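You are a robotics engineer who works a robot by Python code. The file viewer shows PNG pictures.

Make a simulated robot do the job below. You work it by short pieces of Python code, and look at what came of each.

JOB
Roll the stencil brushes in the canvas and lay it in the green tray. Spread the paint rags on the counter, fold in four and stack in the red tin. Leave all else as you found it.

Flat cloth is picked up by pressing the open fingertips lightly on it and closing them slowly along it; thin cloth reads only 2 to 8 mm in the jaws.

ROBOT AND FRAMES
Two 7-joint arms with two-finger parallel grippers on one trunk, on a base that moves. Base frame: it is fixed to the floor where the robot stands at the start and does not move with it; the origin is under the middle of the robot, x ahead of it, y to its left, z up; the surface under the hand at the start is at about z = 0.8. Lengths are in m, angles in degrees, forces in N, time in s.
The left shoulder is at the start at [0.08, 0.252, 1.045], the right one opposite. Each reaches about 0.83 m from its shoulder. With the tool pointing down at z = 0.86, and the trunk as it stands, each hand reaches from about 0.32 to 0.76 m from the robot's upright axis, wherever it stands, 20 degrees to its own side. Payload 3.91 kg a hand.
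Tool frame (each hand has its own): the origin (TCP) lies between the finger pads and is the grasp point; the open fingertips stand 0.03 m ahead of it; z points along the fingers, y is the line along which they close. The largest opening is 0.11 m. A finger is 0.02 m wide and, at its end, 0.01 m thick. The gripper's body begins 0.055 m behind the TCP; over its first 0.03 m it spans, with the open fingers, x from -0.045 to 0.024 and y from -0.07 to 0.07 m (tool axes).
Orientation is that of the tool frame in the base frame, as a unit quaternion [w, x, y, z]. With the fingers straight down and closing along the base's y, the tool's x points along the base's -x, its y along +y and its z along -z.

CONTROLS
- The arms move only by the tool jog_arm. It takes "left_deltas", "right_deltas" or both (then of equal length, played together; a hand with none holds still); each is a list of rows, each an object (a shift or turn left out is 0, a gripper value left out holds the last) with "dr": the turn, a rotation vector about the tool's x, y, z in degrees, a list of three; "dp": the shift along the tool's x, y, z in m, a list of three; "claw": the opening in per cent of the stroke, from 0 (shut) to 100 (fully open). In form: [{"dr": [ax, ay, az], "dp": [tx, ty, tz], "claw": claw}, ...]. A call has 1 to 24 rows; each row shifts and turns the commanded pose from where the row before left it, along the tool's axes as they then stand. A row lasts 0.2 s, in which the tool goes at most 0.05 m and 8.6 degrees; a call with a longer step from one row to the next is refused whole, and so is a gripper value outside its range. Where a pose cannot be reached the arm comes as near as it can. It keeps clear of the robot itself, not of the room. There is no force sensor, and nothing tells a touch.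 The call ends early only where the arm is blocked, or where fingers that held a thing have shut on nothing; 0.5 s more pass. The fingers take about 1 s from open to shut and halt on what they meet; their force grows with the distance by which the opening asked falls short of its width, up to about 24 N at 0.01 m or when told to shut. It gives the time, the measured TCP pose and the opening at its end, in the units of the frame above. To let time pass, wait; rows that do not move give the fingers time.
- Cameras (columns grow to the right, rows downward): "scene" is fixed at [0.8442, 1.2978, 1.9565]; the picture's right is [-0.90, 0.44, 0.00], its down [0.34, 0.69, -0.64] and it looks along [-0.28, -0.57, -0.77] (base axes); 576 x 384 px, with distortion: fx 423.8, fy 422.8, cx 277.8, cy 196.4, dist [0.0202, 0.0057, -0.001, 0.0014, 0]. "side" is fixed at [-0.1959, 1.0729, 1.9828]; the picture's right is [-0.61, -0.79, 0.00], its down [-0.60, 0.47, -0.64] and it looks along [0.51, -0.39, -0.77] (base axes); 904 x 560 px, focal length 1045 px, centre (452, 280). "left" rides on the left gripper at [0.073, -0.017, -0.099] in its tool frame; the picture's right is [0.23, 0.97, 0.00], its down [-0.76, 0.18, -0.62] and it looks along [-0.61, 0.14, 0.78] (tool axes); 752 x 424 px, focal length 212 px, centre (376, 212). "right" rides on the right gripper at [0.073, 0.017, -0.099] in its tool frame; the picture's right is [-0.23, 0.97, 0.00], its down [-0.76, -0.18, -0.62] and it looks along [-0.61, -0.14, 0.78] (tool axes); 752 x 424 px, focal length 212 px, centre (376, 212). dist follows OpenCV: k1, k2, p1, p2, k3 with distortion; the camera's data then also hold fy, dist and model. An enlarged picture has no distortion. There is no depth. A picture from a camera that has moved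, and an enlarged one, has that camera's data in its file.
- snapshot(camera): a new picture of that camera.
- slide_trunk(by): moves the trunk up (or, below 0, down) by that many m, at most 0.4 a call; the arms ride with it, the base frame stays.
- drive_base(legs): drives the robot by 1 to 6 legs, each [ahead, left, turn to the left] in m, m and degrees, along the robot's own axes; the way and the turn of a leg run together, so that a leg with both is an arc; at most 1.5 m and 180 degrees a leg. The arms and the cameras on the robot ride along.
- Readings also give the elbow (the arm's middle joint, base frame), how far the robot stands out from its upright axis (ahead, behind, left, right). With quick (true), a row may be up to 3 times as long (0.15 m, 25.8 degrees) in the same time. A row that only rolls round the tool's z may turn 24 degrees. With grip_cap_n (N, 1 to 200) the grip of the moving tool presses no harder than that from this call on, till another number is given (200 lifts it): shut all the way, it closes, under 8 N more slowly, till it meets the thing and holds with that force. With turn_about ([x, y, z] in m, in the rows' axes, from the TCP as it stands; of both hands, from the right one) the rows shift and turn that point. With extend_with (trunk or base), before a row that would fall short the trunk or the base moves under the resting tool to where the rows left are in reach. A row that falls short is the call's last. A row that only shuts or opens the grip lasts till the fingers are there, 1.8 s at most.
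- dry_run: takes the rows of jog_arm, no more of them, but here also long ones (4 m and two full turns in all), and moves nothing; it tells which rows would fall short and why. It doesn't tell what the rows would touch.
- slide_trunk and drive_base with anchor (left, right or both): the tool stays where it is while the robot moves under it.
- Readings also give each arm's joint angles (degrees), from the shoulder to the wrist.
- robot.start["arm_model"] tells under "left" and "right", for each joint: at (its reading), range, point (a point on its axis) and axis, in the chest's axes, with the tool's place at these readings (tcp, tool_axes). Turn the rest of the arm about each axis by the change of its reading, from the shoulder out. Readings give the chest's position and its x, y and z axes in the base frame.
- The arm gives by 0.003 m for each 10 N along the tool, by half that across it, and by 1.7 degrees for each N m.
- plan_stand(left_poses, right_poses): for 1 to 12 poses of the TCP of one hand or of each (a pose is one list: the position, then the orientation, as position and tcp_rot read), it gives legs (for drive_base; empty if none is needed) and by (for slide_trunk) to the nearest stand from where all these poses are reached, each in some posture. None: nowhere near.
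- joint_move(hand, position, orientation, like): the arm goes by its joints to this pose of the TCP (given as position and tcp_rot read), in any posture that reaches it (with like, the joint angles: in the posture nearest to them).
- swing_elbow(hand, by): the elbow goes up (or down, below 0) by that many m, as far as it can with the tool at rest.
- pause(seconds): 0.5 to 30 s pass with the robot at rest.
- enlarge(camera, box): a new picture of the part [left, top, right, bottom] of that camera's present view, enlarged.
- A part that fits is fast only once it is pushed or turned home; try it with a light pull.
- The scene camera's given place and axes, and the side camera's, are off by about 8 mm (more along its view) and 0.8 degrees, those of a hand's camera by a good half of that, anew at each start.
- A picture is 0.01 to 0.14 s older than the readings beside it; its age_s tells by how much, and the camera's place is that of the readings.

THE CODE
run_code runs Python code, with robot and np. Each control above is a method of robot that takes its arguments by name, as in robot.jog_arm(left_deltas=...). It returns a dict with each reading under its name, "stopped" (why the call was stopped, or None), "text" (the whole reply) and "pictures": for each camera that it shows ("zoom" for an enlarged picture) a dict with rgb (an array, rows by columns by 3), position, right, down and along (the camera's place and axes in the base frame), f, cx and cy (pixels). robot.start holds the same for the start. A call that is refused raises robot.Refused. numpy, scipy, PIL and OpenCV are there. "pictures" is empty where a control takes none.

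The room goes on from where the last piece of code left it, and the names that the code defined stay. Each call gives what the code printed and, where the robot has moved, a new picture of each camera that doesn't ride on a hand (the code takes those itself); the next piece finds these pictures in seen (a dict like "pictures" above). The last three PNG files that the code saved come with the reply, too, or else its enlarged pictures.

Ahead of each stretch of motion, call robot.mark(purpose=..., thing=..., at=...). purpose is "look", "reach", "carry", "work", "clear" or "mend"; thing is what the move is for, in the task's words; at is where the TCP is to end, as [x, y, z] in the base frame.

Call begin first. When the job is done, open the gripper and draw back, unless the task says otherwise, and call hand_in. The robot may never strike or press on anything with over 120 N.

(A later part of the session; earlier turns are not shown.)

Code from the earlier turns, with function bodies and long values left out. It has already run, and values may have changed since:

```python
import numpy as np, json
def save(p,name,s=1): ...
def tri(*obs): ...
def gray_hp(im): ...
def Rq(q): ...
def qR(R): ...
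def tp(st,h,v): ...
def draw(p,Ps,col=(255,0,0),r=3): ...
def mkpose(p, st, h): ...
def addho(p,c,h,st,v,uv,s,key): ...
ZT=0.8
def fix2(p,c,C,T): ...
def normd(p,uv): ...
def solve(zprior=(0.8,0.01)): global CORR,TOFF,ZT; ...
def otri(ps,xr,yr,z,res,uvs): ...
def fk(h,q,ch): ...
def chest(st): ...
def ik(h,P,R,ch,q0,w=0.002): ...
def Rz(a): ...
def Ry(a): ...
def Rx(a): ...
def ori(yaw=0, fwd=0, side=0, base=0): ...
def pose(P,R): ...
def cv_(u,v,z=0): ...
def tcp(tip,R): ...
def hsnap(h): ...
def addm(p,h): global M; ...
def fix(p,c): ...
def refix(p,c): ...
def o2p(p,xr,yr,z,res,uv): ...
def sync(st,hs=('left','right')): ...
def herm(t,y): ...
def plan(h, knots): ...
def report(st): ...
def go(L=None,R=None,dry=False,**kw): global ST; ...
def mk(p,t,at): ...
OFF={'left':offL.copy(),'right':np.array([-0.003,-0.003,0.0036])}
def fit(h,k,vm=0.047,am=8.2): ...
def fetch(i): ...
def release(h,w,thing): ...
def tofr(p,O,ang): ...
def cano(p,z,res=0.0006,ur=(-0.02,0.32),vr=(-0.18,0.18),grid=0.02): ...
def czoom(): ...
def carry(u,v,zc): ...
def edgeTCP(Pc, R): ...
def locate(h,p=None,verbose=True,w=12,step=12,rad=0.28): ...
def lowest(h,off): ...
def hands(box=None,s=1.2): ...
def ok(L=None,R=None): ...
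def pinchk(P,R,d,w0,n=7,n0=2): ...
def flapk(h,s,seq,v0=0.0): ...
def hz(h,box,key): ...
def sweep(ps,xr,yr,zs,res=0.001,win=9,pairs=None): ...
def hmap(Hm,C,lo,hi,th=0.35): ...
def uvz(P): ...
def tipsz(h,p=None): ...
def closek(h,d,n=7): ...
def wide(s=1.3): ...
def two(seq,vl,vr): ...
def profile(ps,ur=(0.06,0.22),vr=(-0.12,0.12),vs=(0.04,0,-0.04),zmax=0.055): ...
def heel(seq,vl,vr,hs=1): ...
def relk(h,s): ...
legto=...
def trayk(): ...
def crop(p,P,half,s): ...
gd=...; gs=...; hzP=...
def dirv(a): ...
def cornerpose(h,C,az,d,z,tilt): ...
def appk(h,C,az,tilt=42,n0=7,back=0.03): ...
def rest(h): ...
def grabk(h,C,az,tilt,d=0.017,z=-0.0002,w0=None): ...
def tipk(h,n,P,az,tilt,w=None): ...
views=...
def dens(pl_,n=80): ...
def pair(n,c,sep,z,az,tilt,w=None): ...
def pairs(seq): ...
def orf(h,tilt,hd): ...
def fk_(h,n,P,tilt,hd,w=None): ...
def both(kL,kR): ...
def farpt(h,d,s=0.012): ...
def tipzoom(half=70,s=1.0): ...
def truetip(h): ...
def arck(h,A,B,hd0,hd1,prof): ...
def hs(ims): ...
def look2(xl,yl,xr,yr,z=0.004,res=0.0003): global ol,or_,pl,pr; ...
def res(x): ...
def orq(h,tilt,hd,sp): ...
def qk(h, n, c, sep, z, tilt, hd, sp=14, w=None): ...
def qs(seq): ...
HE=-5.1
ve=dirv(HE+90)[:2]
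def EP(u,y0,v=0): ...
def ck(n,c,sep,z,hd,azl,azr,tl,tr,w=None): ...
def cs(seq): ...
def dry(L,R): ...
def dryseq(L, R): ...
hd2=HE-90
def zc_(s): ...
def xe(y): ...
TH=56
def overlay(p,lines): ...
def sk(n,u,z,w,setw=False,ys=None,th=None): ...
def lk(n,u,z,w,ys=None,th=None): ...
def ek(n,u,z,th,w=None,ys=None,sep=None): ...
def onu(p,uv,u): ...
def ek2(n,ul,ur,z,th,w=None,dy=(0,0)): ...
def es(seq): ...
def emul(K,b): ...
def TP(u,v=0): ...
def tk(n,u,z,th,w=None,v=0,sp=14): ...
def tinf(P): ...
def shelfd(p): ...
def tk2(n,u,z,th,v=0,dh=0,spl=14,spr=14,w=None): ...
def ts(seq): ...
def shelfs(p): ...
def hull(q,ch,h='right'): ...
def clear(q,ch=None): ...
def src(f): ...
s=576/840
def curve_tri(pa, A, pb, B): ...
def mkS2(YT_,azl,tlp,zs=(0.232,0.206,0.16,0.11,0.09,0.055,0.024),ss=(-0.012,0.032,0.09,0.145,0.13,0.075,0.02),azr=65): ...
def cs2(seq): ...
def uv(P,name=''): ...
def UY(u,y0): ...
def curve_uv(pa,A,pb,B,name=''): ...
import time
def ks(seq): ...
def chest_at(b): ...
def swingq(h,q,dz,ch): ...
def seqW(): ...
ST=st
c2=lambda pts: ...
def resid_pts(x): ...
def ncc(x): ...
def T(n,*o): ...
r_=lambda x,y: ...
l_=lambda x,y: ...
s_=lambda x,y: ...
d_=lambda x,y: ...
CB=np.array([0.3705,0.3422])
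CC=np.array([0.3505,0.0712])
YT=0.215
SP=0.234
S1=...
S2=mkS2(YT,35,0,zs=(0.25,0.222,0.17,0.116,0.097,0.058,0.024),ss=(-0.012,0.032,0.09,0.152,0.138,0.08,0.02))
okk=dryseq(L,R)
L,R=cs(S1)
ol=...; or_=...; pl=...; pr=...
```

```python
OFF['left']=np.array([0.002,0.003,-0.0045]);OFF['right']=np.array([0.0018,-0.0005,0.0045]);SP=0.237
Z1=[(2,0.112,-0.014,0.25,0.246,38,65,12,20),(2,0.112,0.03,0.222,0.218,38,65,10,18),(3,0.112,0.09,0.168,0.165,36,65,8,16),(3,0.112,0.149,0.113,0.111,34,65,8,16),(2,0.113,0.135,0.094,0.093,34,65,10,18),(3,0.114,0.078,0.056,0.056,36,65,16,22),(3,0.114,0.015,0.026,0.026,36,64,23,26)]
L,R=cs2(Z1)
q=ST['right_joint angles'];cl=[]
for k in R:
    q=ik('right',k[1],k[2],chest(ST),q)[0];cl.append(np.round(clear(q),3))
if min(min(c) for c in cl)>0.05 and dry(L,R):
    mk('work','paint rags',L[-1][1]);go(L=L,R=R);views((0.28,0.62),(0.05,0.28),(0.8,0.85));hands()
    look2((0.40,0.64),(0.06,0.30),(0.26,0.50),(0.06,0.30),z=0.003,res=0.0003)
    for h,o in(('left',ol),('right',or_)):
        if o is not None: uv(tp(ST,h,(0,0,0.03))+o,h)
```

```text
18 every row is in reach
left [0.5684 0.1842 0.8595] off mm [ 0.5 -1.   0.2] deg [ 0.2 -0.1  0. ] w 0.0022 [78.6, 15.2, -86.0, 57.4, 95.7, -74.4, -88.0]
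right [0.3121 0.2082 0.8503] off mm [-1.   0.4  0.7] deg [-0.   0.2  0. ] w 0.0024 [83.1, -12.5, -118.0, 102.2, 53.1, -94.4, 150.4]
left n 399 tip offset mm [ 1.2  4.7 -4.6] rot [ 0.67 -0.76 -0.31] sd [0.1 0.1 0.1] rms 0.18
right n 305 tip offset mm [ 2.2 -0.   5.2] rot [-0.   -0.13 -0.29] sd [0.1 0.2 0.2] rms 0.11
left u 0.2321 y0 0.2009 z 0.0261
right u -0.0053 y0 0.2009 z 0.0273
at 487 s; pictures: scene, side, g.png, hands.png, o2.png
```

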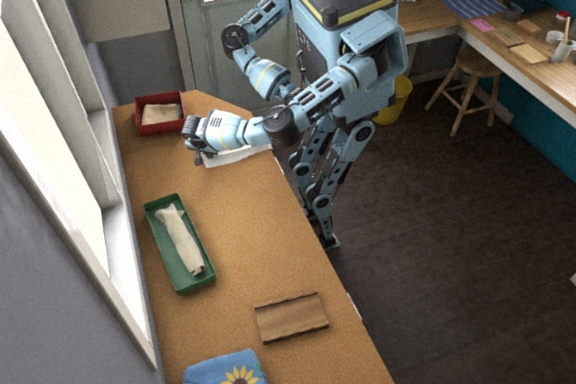

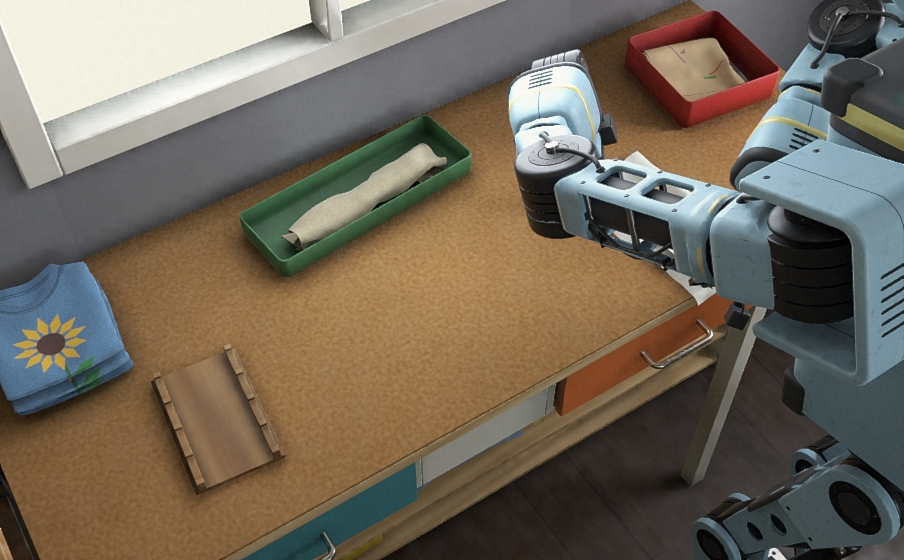

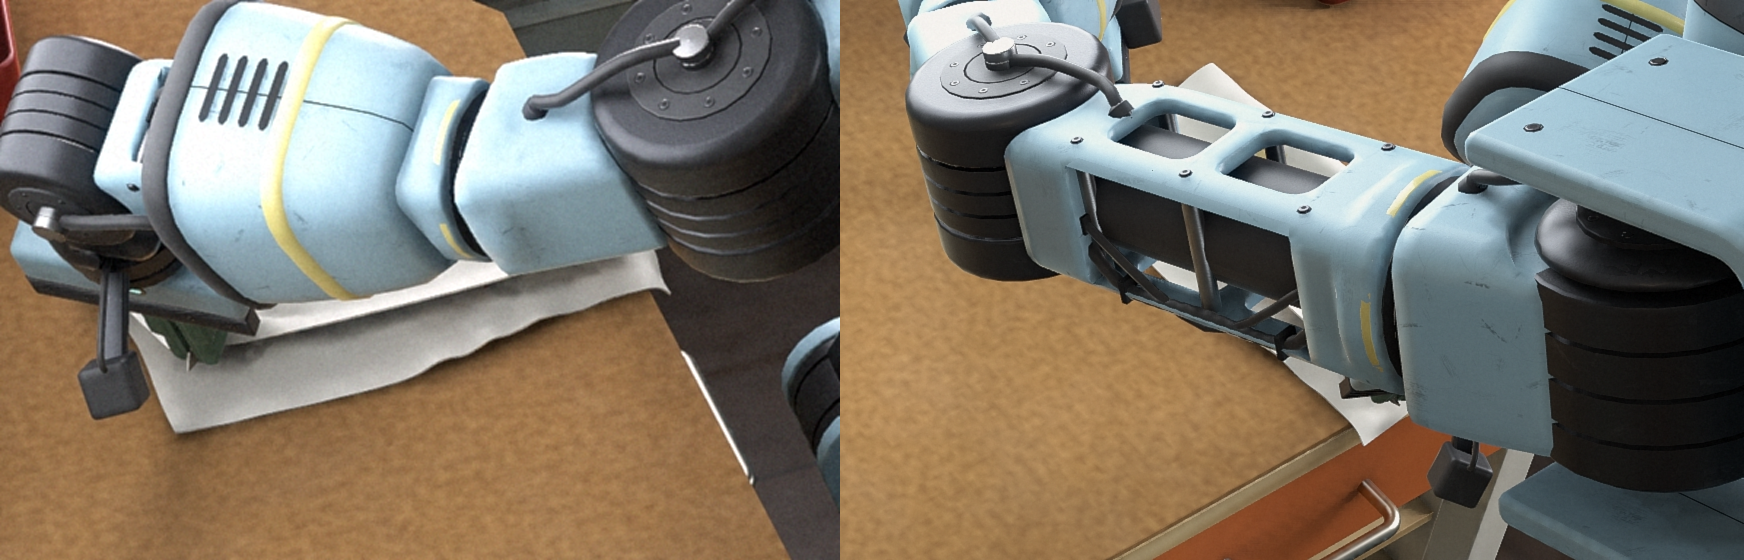

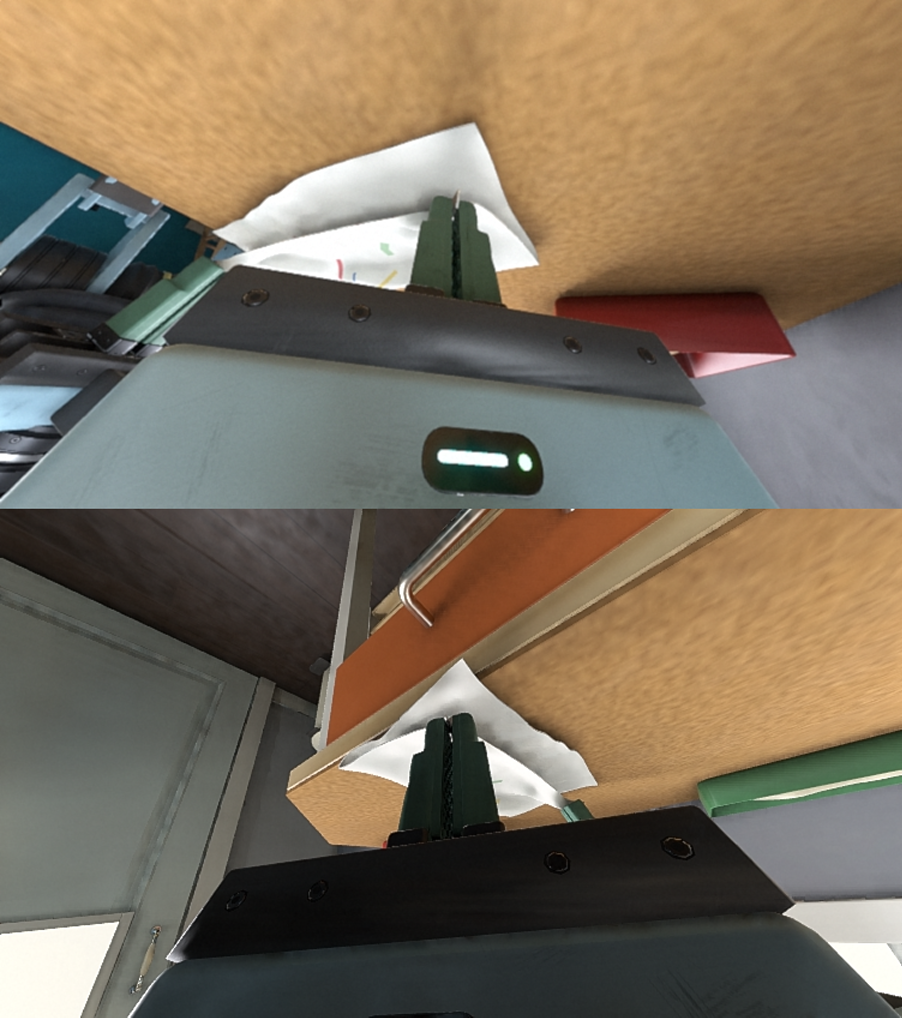

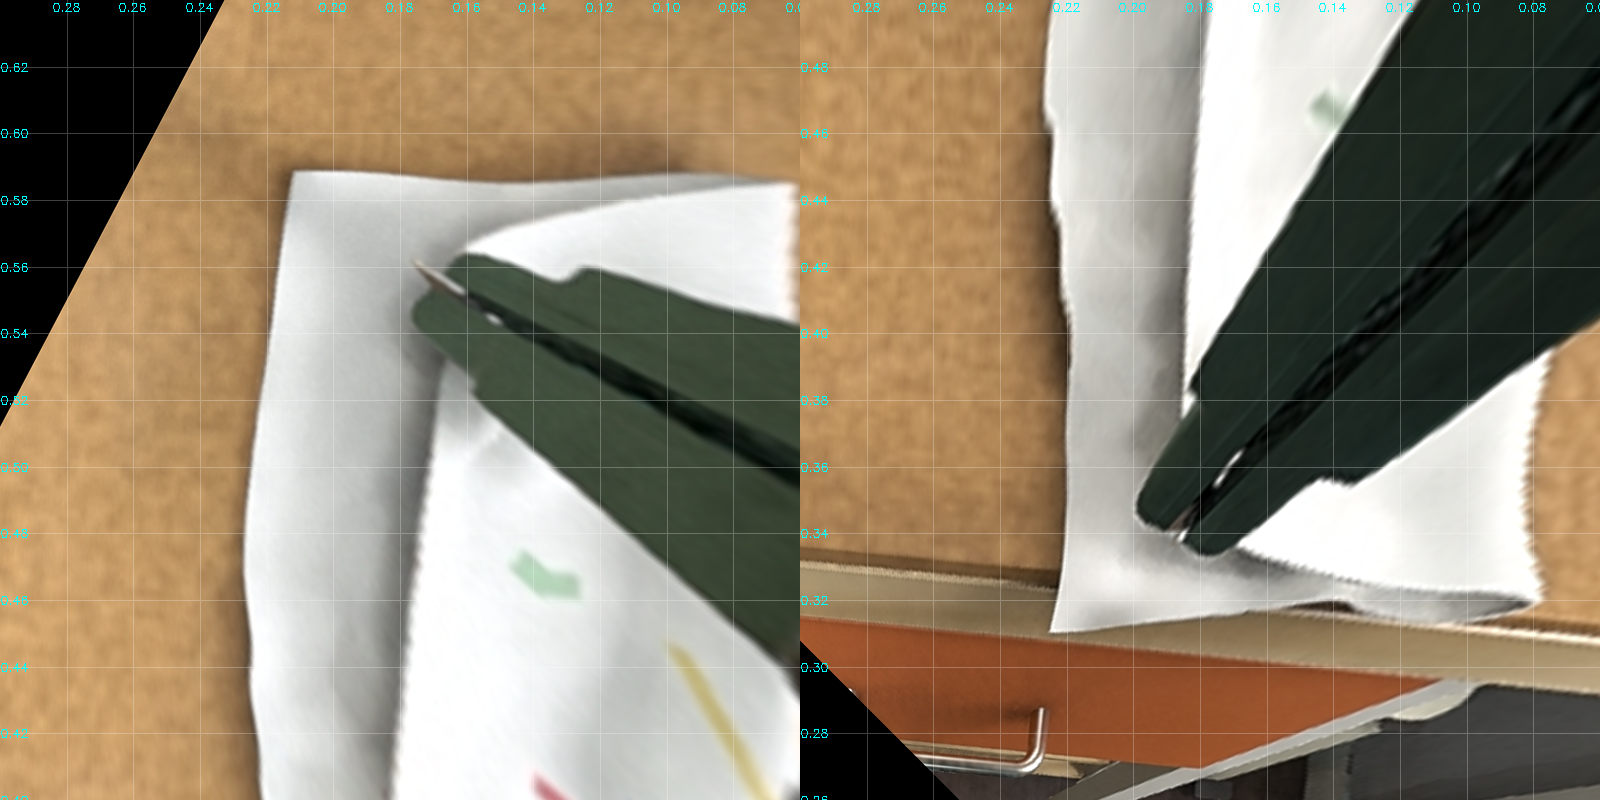

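```python
OFF['left']=ol.copy();OFF['right']=or_.copy()
a=UY(0.235,0.224);b=UY(-0.002,0.211)
L=[tipk('left',2,(*(a+0.001*ve),0.023),hd2-34,27),tipk('left',2,(*a,0.013),hd2-34,30),(2,None,None,0.028),(1,None,None,None)]
R=[tipk('right',2,(*(b+0.001*ve),0.023),hd2+62,27),tipk('right',2,(*b,0.013),hd2+62,27),(2,None,None,0.028),(1,None,None,None)]
L.append(tipk('left',3,(*(a+0.012*ve+[0.004,0]),0.05),hd2-32,26));R.append(tipk('right',3,(*(b+0.004*ve+[-0.008,0]),0.05),hd2+66,26))
L,R=both(L,R)
if dry(L,R):
    mk('work','paint rags',L[1][1]);go(L=L[:2],R=R[:2]);mk('clear','paint rags',L[-1][1]);go(L=L[2:],R=R[2:])
    look2((0.40,0.64),(0.04,0.28),(0.26,0.50),(0.04,0.28),z=0.003,res=0.0003);hands()
```

```text
10 every row is in reach
left [0.575  0.21   0.8452] off mm [-0.2 -0.   0.5] deg [0.  0.1 0.1] w 0.0022 [75.4, 16.3, -81.9, 50.3, 101.1, -76.0, -96.8]
right [0.3154 0.2192 0.8369] off mm [-0.6  0.6  1.2] deg [0.  0.1 0.2] w 0.0024 [78.3, -13.4, -116.8, 97.4, 49.5, -96.7, 148.7]
left [0.5786 0.2207 0.8825] off mm [-0.1 -0.1 -0.2] deg [ 0.2 -0.1 -0.1] w 0.0282 [79.8, 21.3, -84.4, 60.8, 99.7, -75.6, -87.7]
right [0.3082 0.2217 0.8734] off mm [-0.1  0.1  0.4] deg [ 0.  -0.2 -0. ] w 0.0284 [81.5, -12.7, -113.3, 103.6, 51.6, -99.6, 147.1]
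left n 482 tip offset mm [ 1.1  4.6 -4.6] rot [ 0.77 -0.73 -0.23] sd [0.1 0.1 0.1] rms 0.18
right n 310 tip offset mm [ 2.2 -0.5  5. ] rot [ 0.03 -0.11 -0.24] sd [0.1 0.2 0.2] rms 0.13
at 491 s; pictures: scene, side, o2.png, hands.png
```

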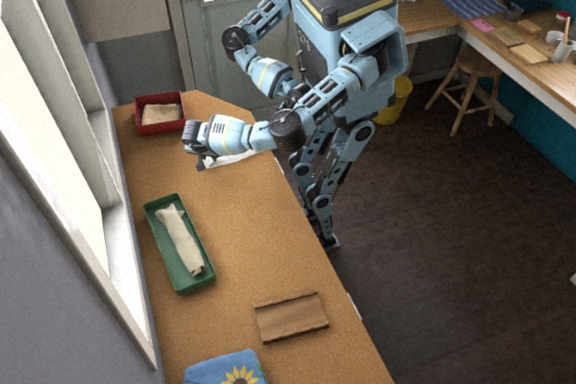

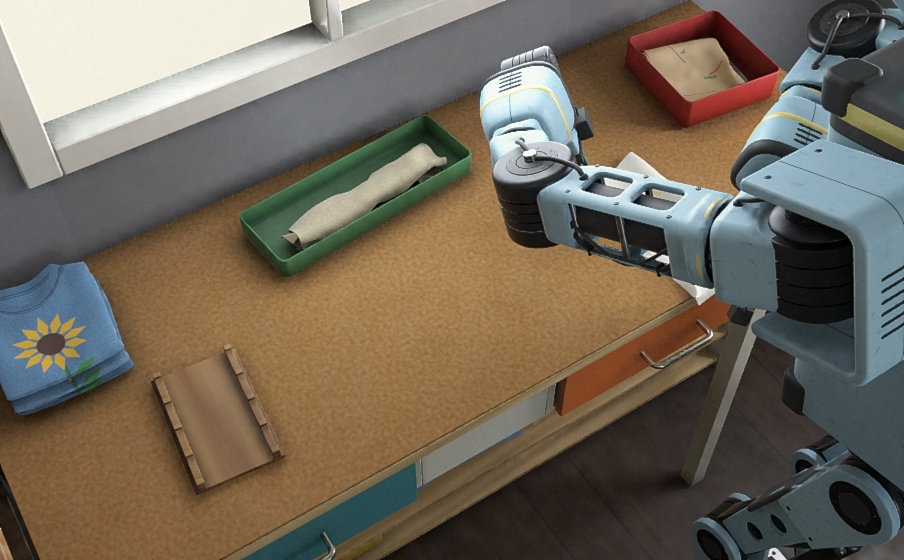

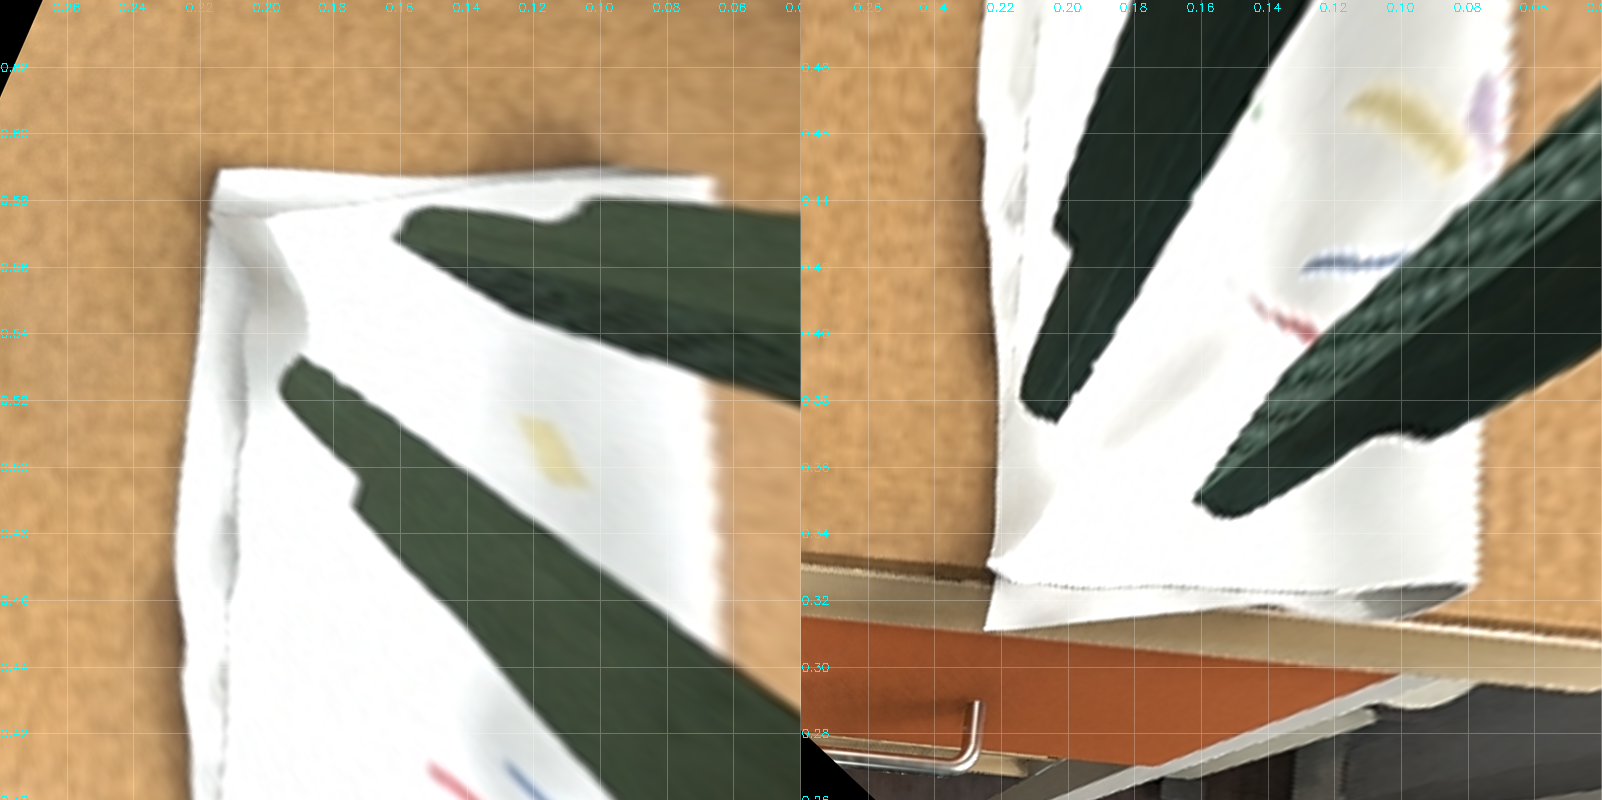

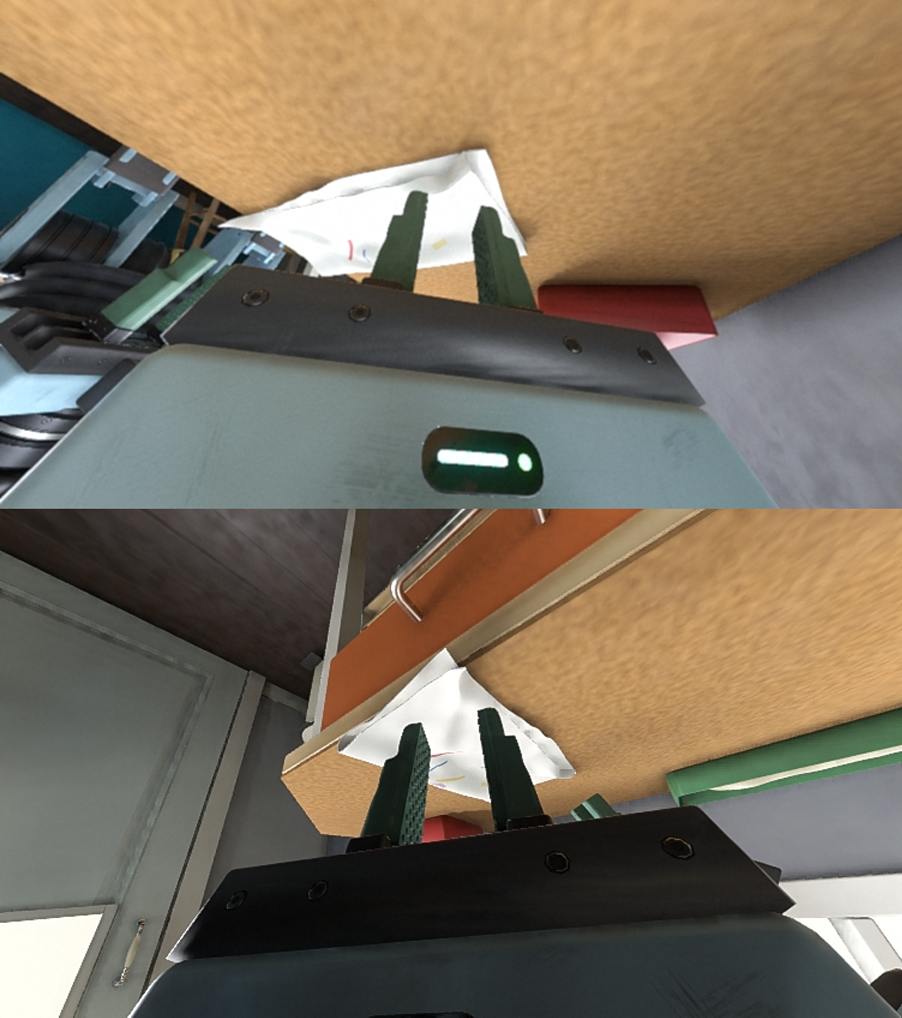

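```python
YS=0.157;SQ=0.092
mk('reach','paint rags',(0.27,0.165,0.85))
st=robot.drive_base(legs=[legto(-0.027,0.168,-5.2)]);ST=st;sync(st);print(st['robot x, y, heading'],st['stopped'])
OFF['left']=np.array([-0.006,-0.001,-0.0005]);OFF['right']=np.array([0.003,0,0.0058])
L,R=qs([(6,EP(-0.0,YS+0.03),0.19,0.07,22,-45,10,0.04),(5,EP(-0.042,YS+0.008),0.125,0.045,46,HE-8,14,0.048),(3,EP(-0.045,YS),0.098,0.016,TH,HE,14,0.048)])
print([k[0] for k in L])
if dry(L,R):
    go(L=L,R=R)
    pl,ol=locate('left');pr,or_=locate('right');views((0.28,0.60),(0.05,0.25),(0.78,0.85))
    zl=hzP('left',pl,np.r_[EP(-0.0,0.17),ZT],130);zr=hzP('right',pr,np.r_[EP(-0.0,0.15),ZT],130);save(hs([zl['rgb'],zr['rgb']]),'a',1.2)
```

```text
[-0.0231, 0.1682, -5.1] None
[11, 6, 3]
20 every row is in reach
left [0.2685 0.2204 0.8343] off mm [-0.4  0.2  0.3] deg [-0.  -0.2 -0.1] w 0.0482 [32.6, 37.5, -90.2, 124.5, -35.9, -73.9, 2.1]
right [0.2495 0.107  0.8277] off mm [-0.4 -0.1  0. ] deg [ 0.  -0.1  0.1] w 0.0484 [82.6, 0.0, -146.7, 120.0, -4.1, -99.8, 57.0]
few matches 5
right n 61 tip offset mm [3.5 0.7 5.8] rot [ 0.04 -0.32 -0.77] sd [1.5 0.8 0.8] rms 0.12
at 497 s; pictures: scene, side, g.png, a.png
```

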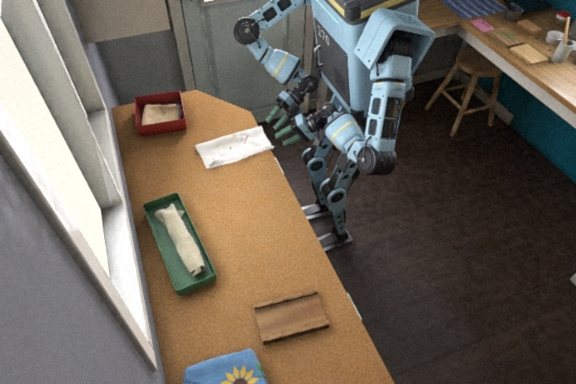

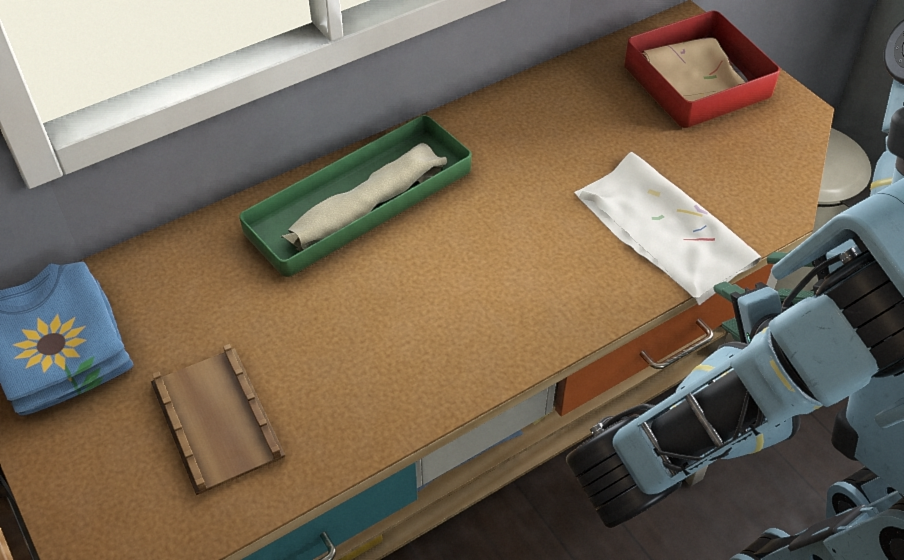

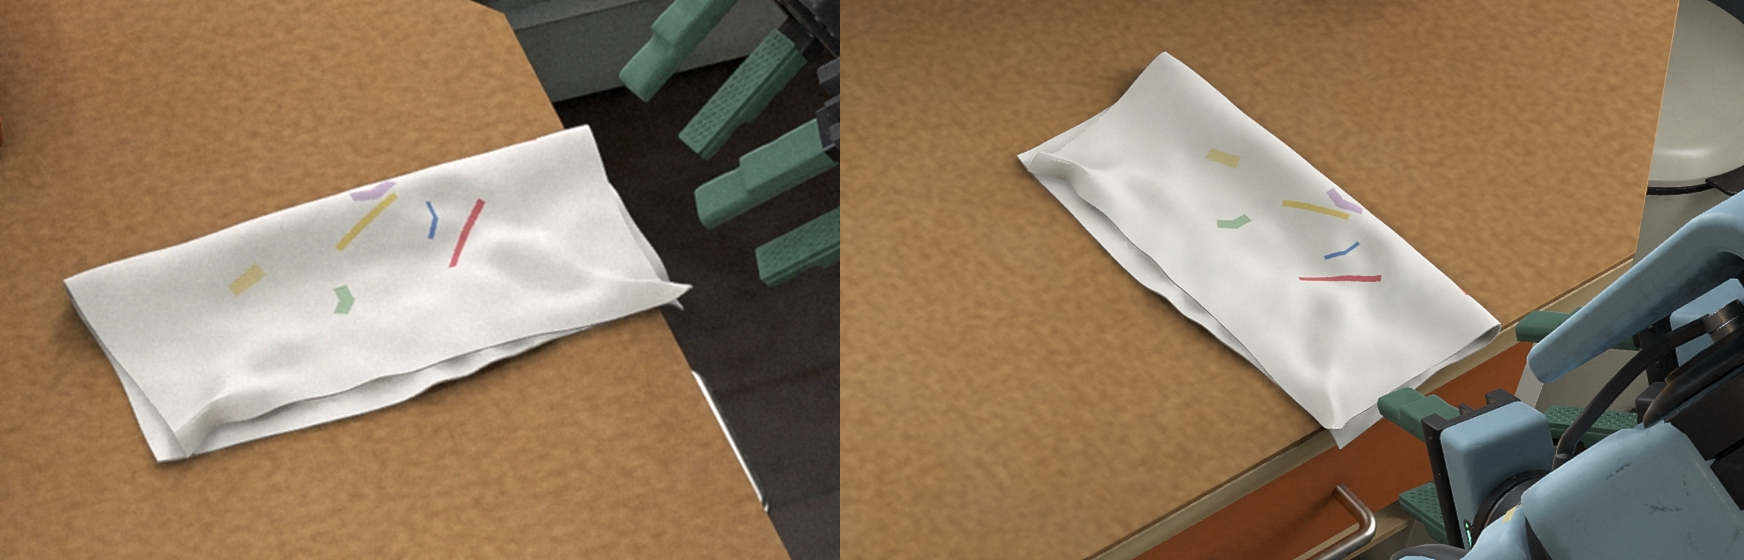

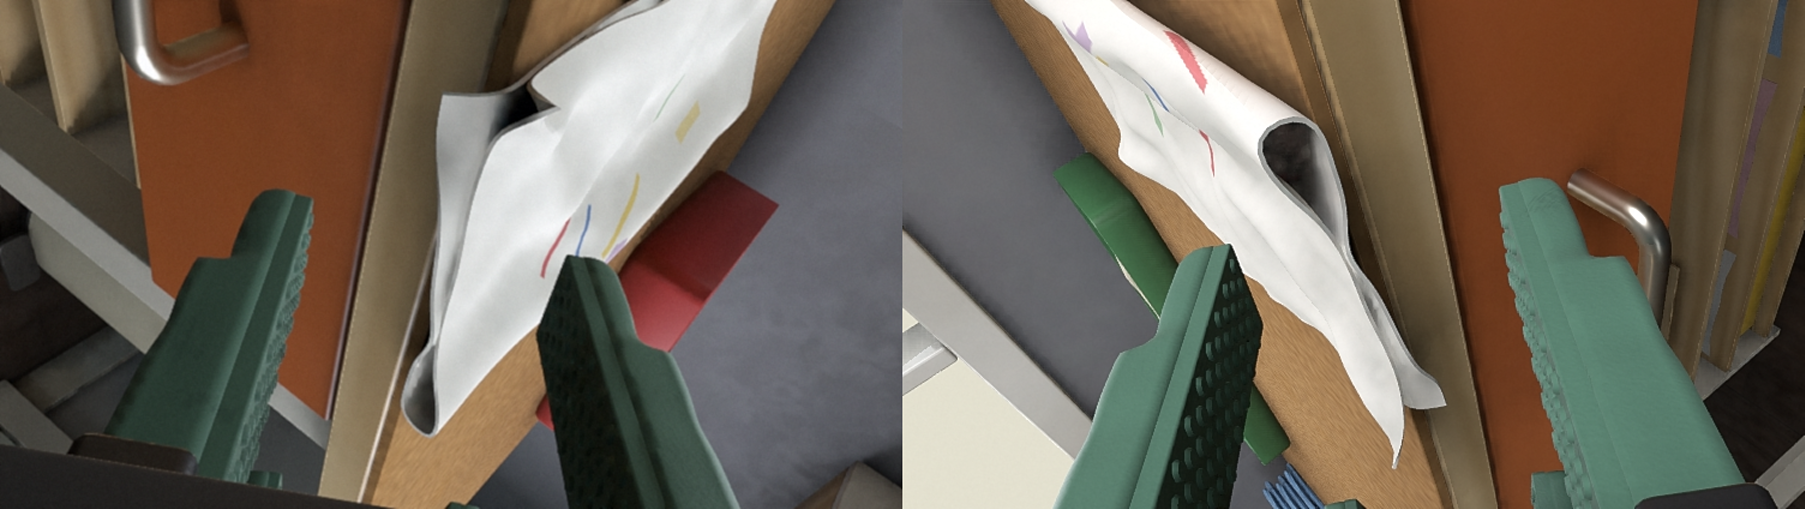

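```python
uv(tri(s_(692,286),d_(1336,429)),'top C');uv(tri(s_(683,309),d_(1339,448)),'low C');uv(tri(s_(588,125),d_(1499,326)),'fold near')
uv(tri(s_(66,281),d_(1164,52)),'fold far');uv(tri(s_(158,461),d_(1018,156)),'low far');uv(tri(s_(188,456),d_(1029,171)),'top far')
curve_uv(gd,[(1360-840,412),(1375-840,405),(1430-840,372),(1470-840,346)],gs,np.array([(672,283),(650,255),(620,200),(605,172),(590,130)])*s,'top hem')
```

```text
top C u -0.0143 y0 0.2281 z 0.0167
low C u -0.0133 y0 0.2191 z -0.0070
fold near u -0.0077 y0 0.0998 z 0.0157
fold far u 0.2682 y0 0.1163 z 0.0162
low far u 0.2563 y0 0.2365 z 0.0032
top far u 0.2424 y0 0.2389 z 0.0037
top hem e0.0000 u -0.0077 y0 0.2022 z 0.0076
top hem e0.0002 u -0.0074 y0 0.1903 z 0.0051
top hem e0.0004 u -0.0069 y0 0.1492 z 0.0060
top hem e0.0002 u -0.0068 y0 0.1197 z 0.0096
at 497 s; pictures: none, as the robot has not moved
```

```python
OFF['left']=np.array([-0.0066,-0.0012,-0.0005]);OFF['right']=np.array([0.0033,0.0003,0.0058])
YS=0.16;SQ=0.088;w0=0.048
L,R=qs([sk(3,0.013,0.018,w0),sk(2,0.015,0.0012,w0),sk(3,-0.001,0.0012,w0)])
if dry(L,R):
    mk('reach','paint rags',L[-1][1]);go(L=L,R=R);tipzoom(120);views((0.28,0.40),(0.08,0.24),(0.77,0.83))
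```

```text
8 every row is in reach
left [0.301  0.2148 0.8014] off mm [ 1.2 -0.9  2.1] deg [-0.3 -0.8 -0.1] w 0.0493 [34.3, 35.5, -88.9, 115.4, -35.4, -67.3, 5.5]
right [0.2818 0.1124 0.7947] off mm [1.  0.3 1.7] deg [ 0.  -0.8  0.1] w 0.0497 [70.2, 12.7, -133.0, 110.5, -16.6, -88.8, 40.0]
at 499 s; pictures: scene, side, tips.png, g.png
```

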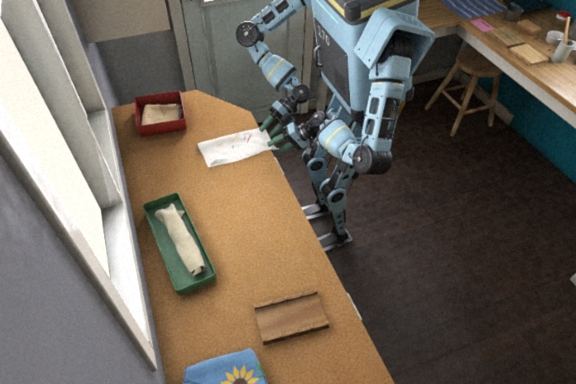

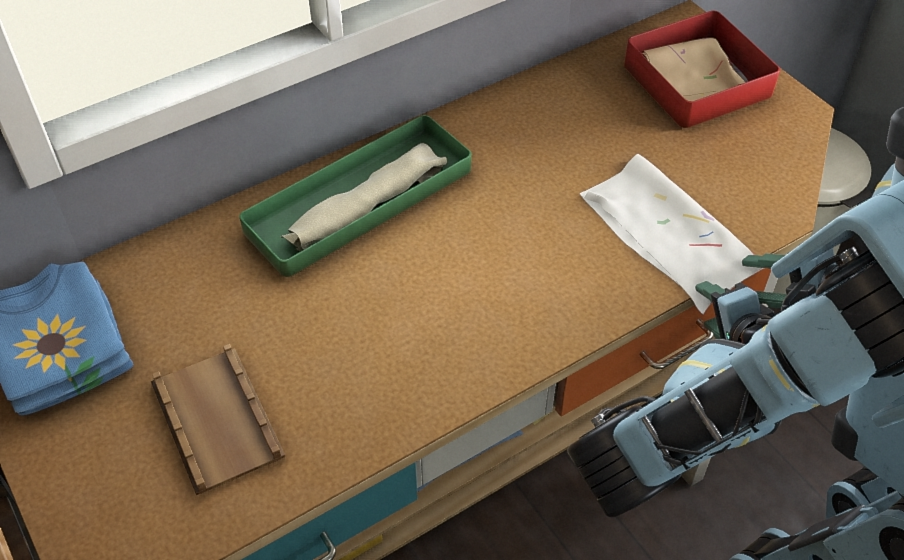

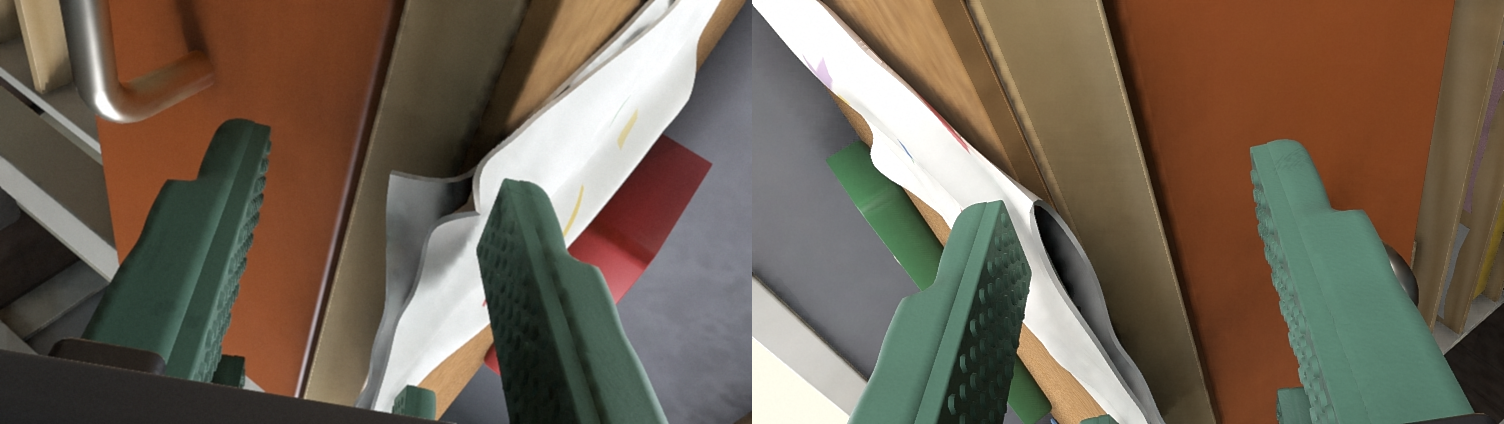

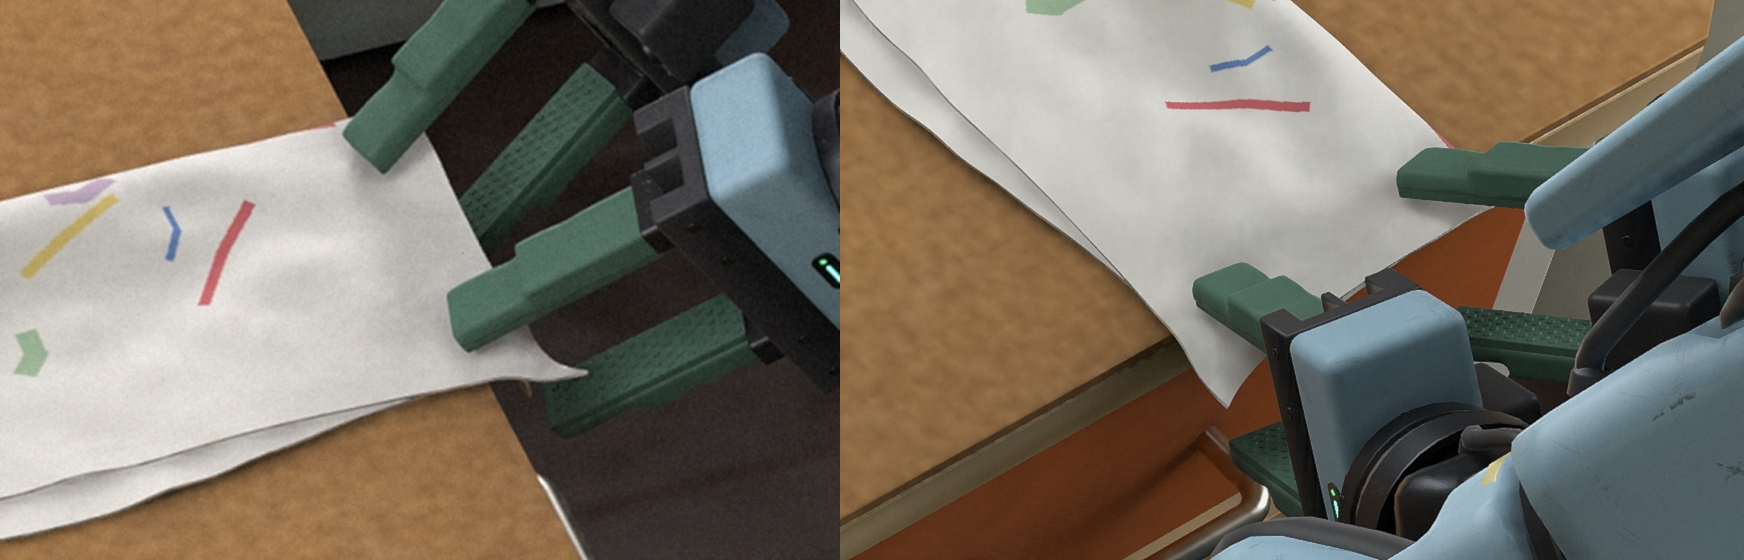

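```python
seq=[lk(1,-0.025,-0.034,0.055),lk(2,-0.005,-0.031,0.058),lk(1,-0.005,-0.019,0.049),lk(2,-0.009,-0.004,0.036),lk(1,-0.007,0.006,0.028),lk(1,-0.003,0.0115,0.02),lk(2,0.0,0.0125,0.008),lk(2,0.0,0.0125,0.0),lk(1,0.0,0.0125,0.0)]
L,R=qs(seq)
if dry(L,R):
    mk('reach','paint rags',L[-1][1]);go(L=L,R=R);tipzoom(100);views((0.28,0.42),(0.07,0.25),(0.78,0.84))
```

```text
13 every row is in reach
left [0.3129 0.2144 0.8312] off mm [-1.3  0.   0.7] deg [0.2 0.  0.1] w 0.0033 [36.6, 36.3, -87.0, 120.3, -29.9, -70.0, 1.0]
right [0.2944 0.1106 0.825 ] off mm [-0.7 -0.2  0.8] deg [ 0.2  0.1 -0.1] w 0.0031 [70.1, 17.6, -125.8, 115.5, -16.0, -87.4, 32.4]
at 502 s; pictures: scene, side, tips.png, g.png
```

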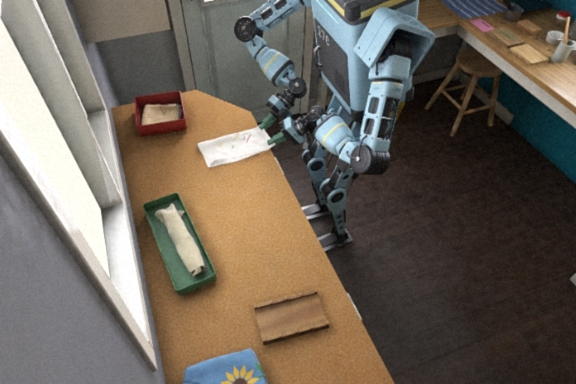

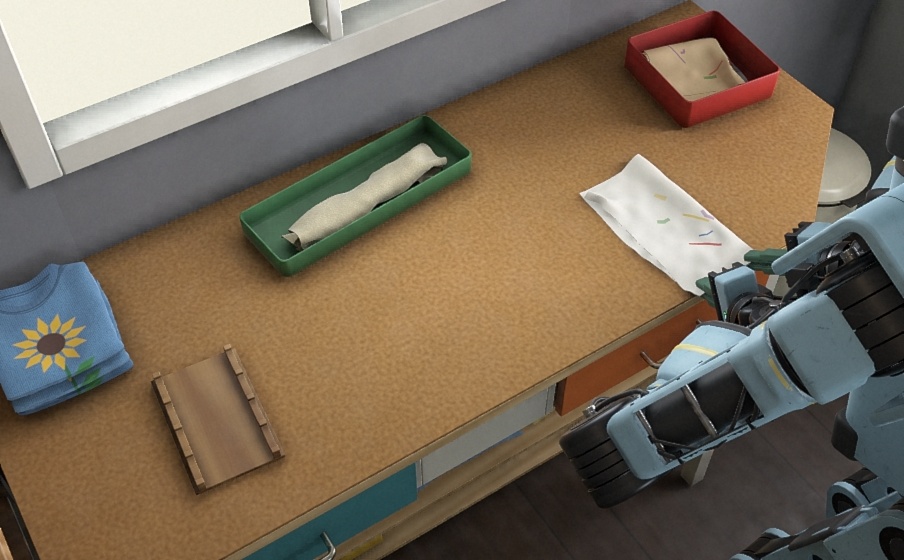

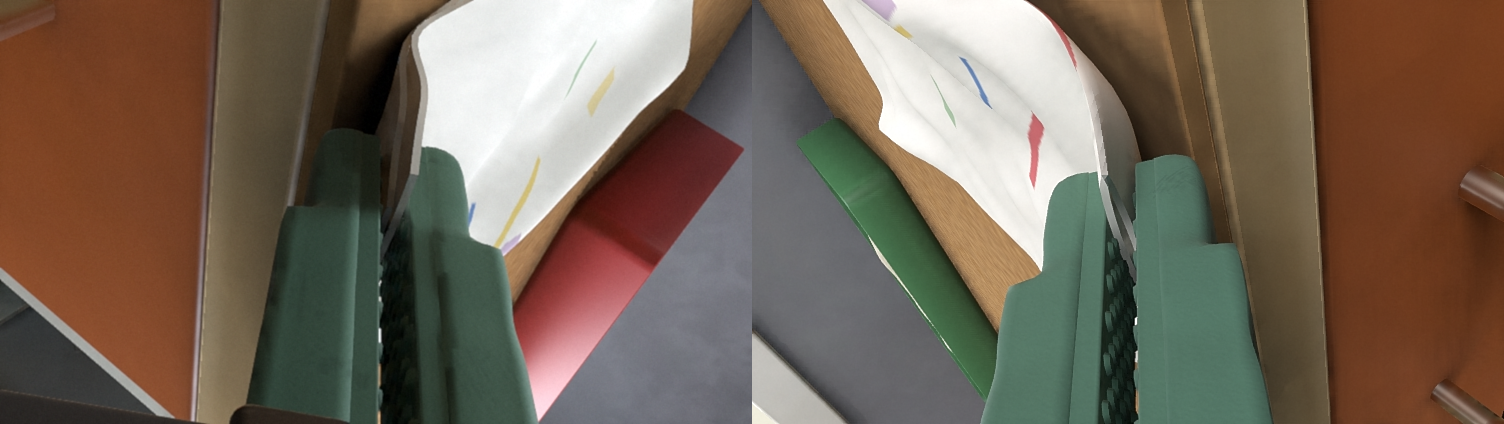

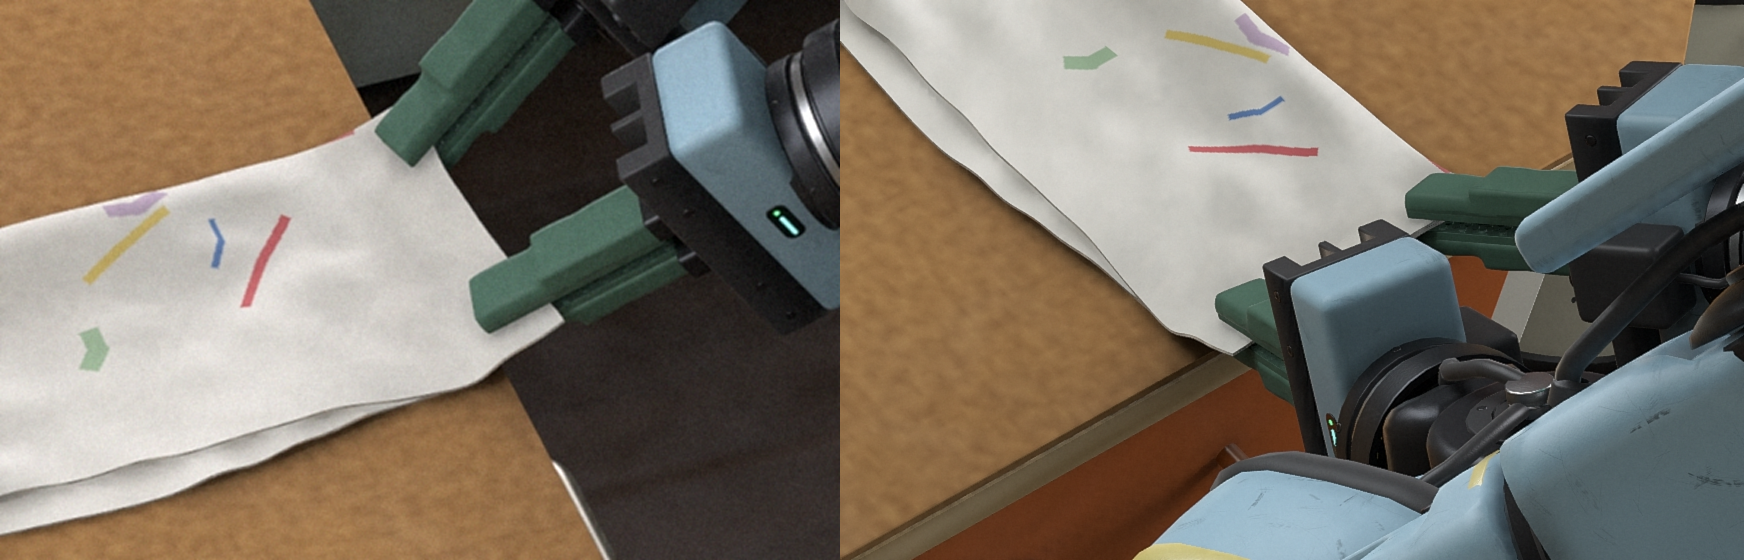

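```python
L,R=qs([ek(2,0.006,0.04,52),ek(4,0.028,0.165,36),ek(3,0.02,0.25,26),ek(2,0.008,0.275,22)])
if dry(L,R):
    mk('work','paint rags',L[-1][1]);go(L=L,R=R);time.sleep(1.8)
    pl,ol=locate('left');pr,or_=locate('right');views((0.29,0.39),(0.08,0.25),(0.8,0.89))
    zl=hz('left',[240,0,440,113],pl['key']);zr=hz('right',[340,0,600,147],pr['key']);save(hs([zl['rgb'],zr['rgb']]),'a')
```

```text
11 every row is in reach
left [0.3339 0.212  1.104 ] off mm [-1.4 -0.5  0.3] deg [ 0.   0.1 -0.1] w 0.0033 [78.2, 30.7, -59.4, 135.7, 64.0, -104.2, -2.0]
right [0.3159 0.1096 1.0975] off mm [-0.4  0.7  0.1] deg [-0.2  0.  -0.1] w 0.0031 [104.0, 26.8, -86.9, 131.8, 69.9, -83.6, 13.2]
left n 309 tip offset mm [-0.3 -0.6 -2.7] rot [ 0.1   0.26 -0.45] sd [0.7 0.7 0.7] rms 0.17
right n 388 tip offset mm [0.3 0.4 3.5] rot [-0.4  -0.29 -0.25] sd [0.4 0.4 0.4] rms 0.14
at 507 s; pictures: scene, side, g.png, a.png
```

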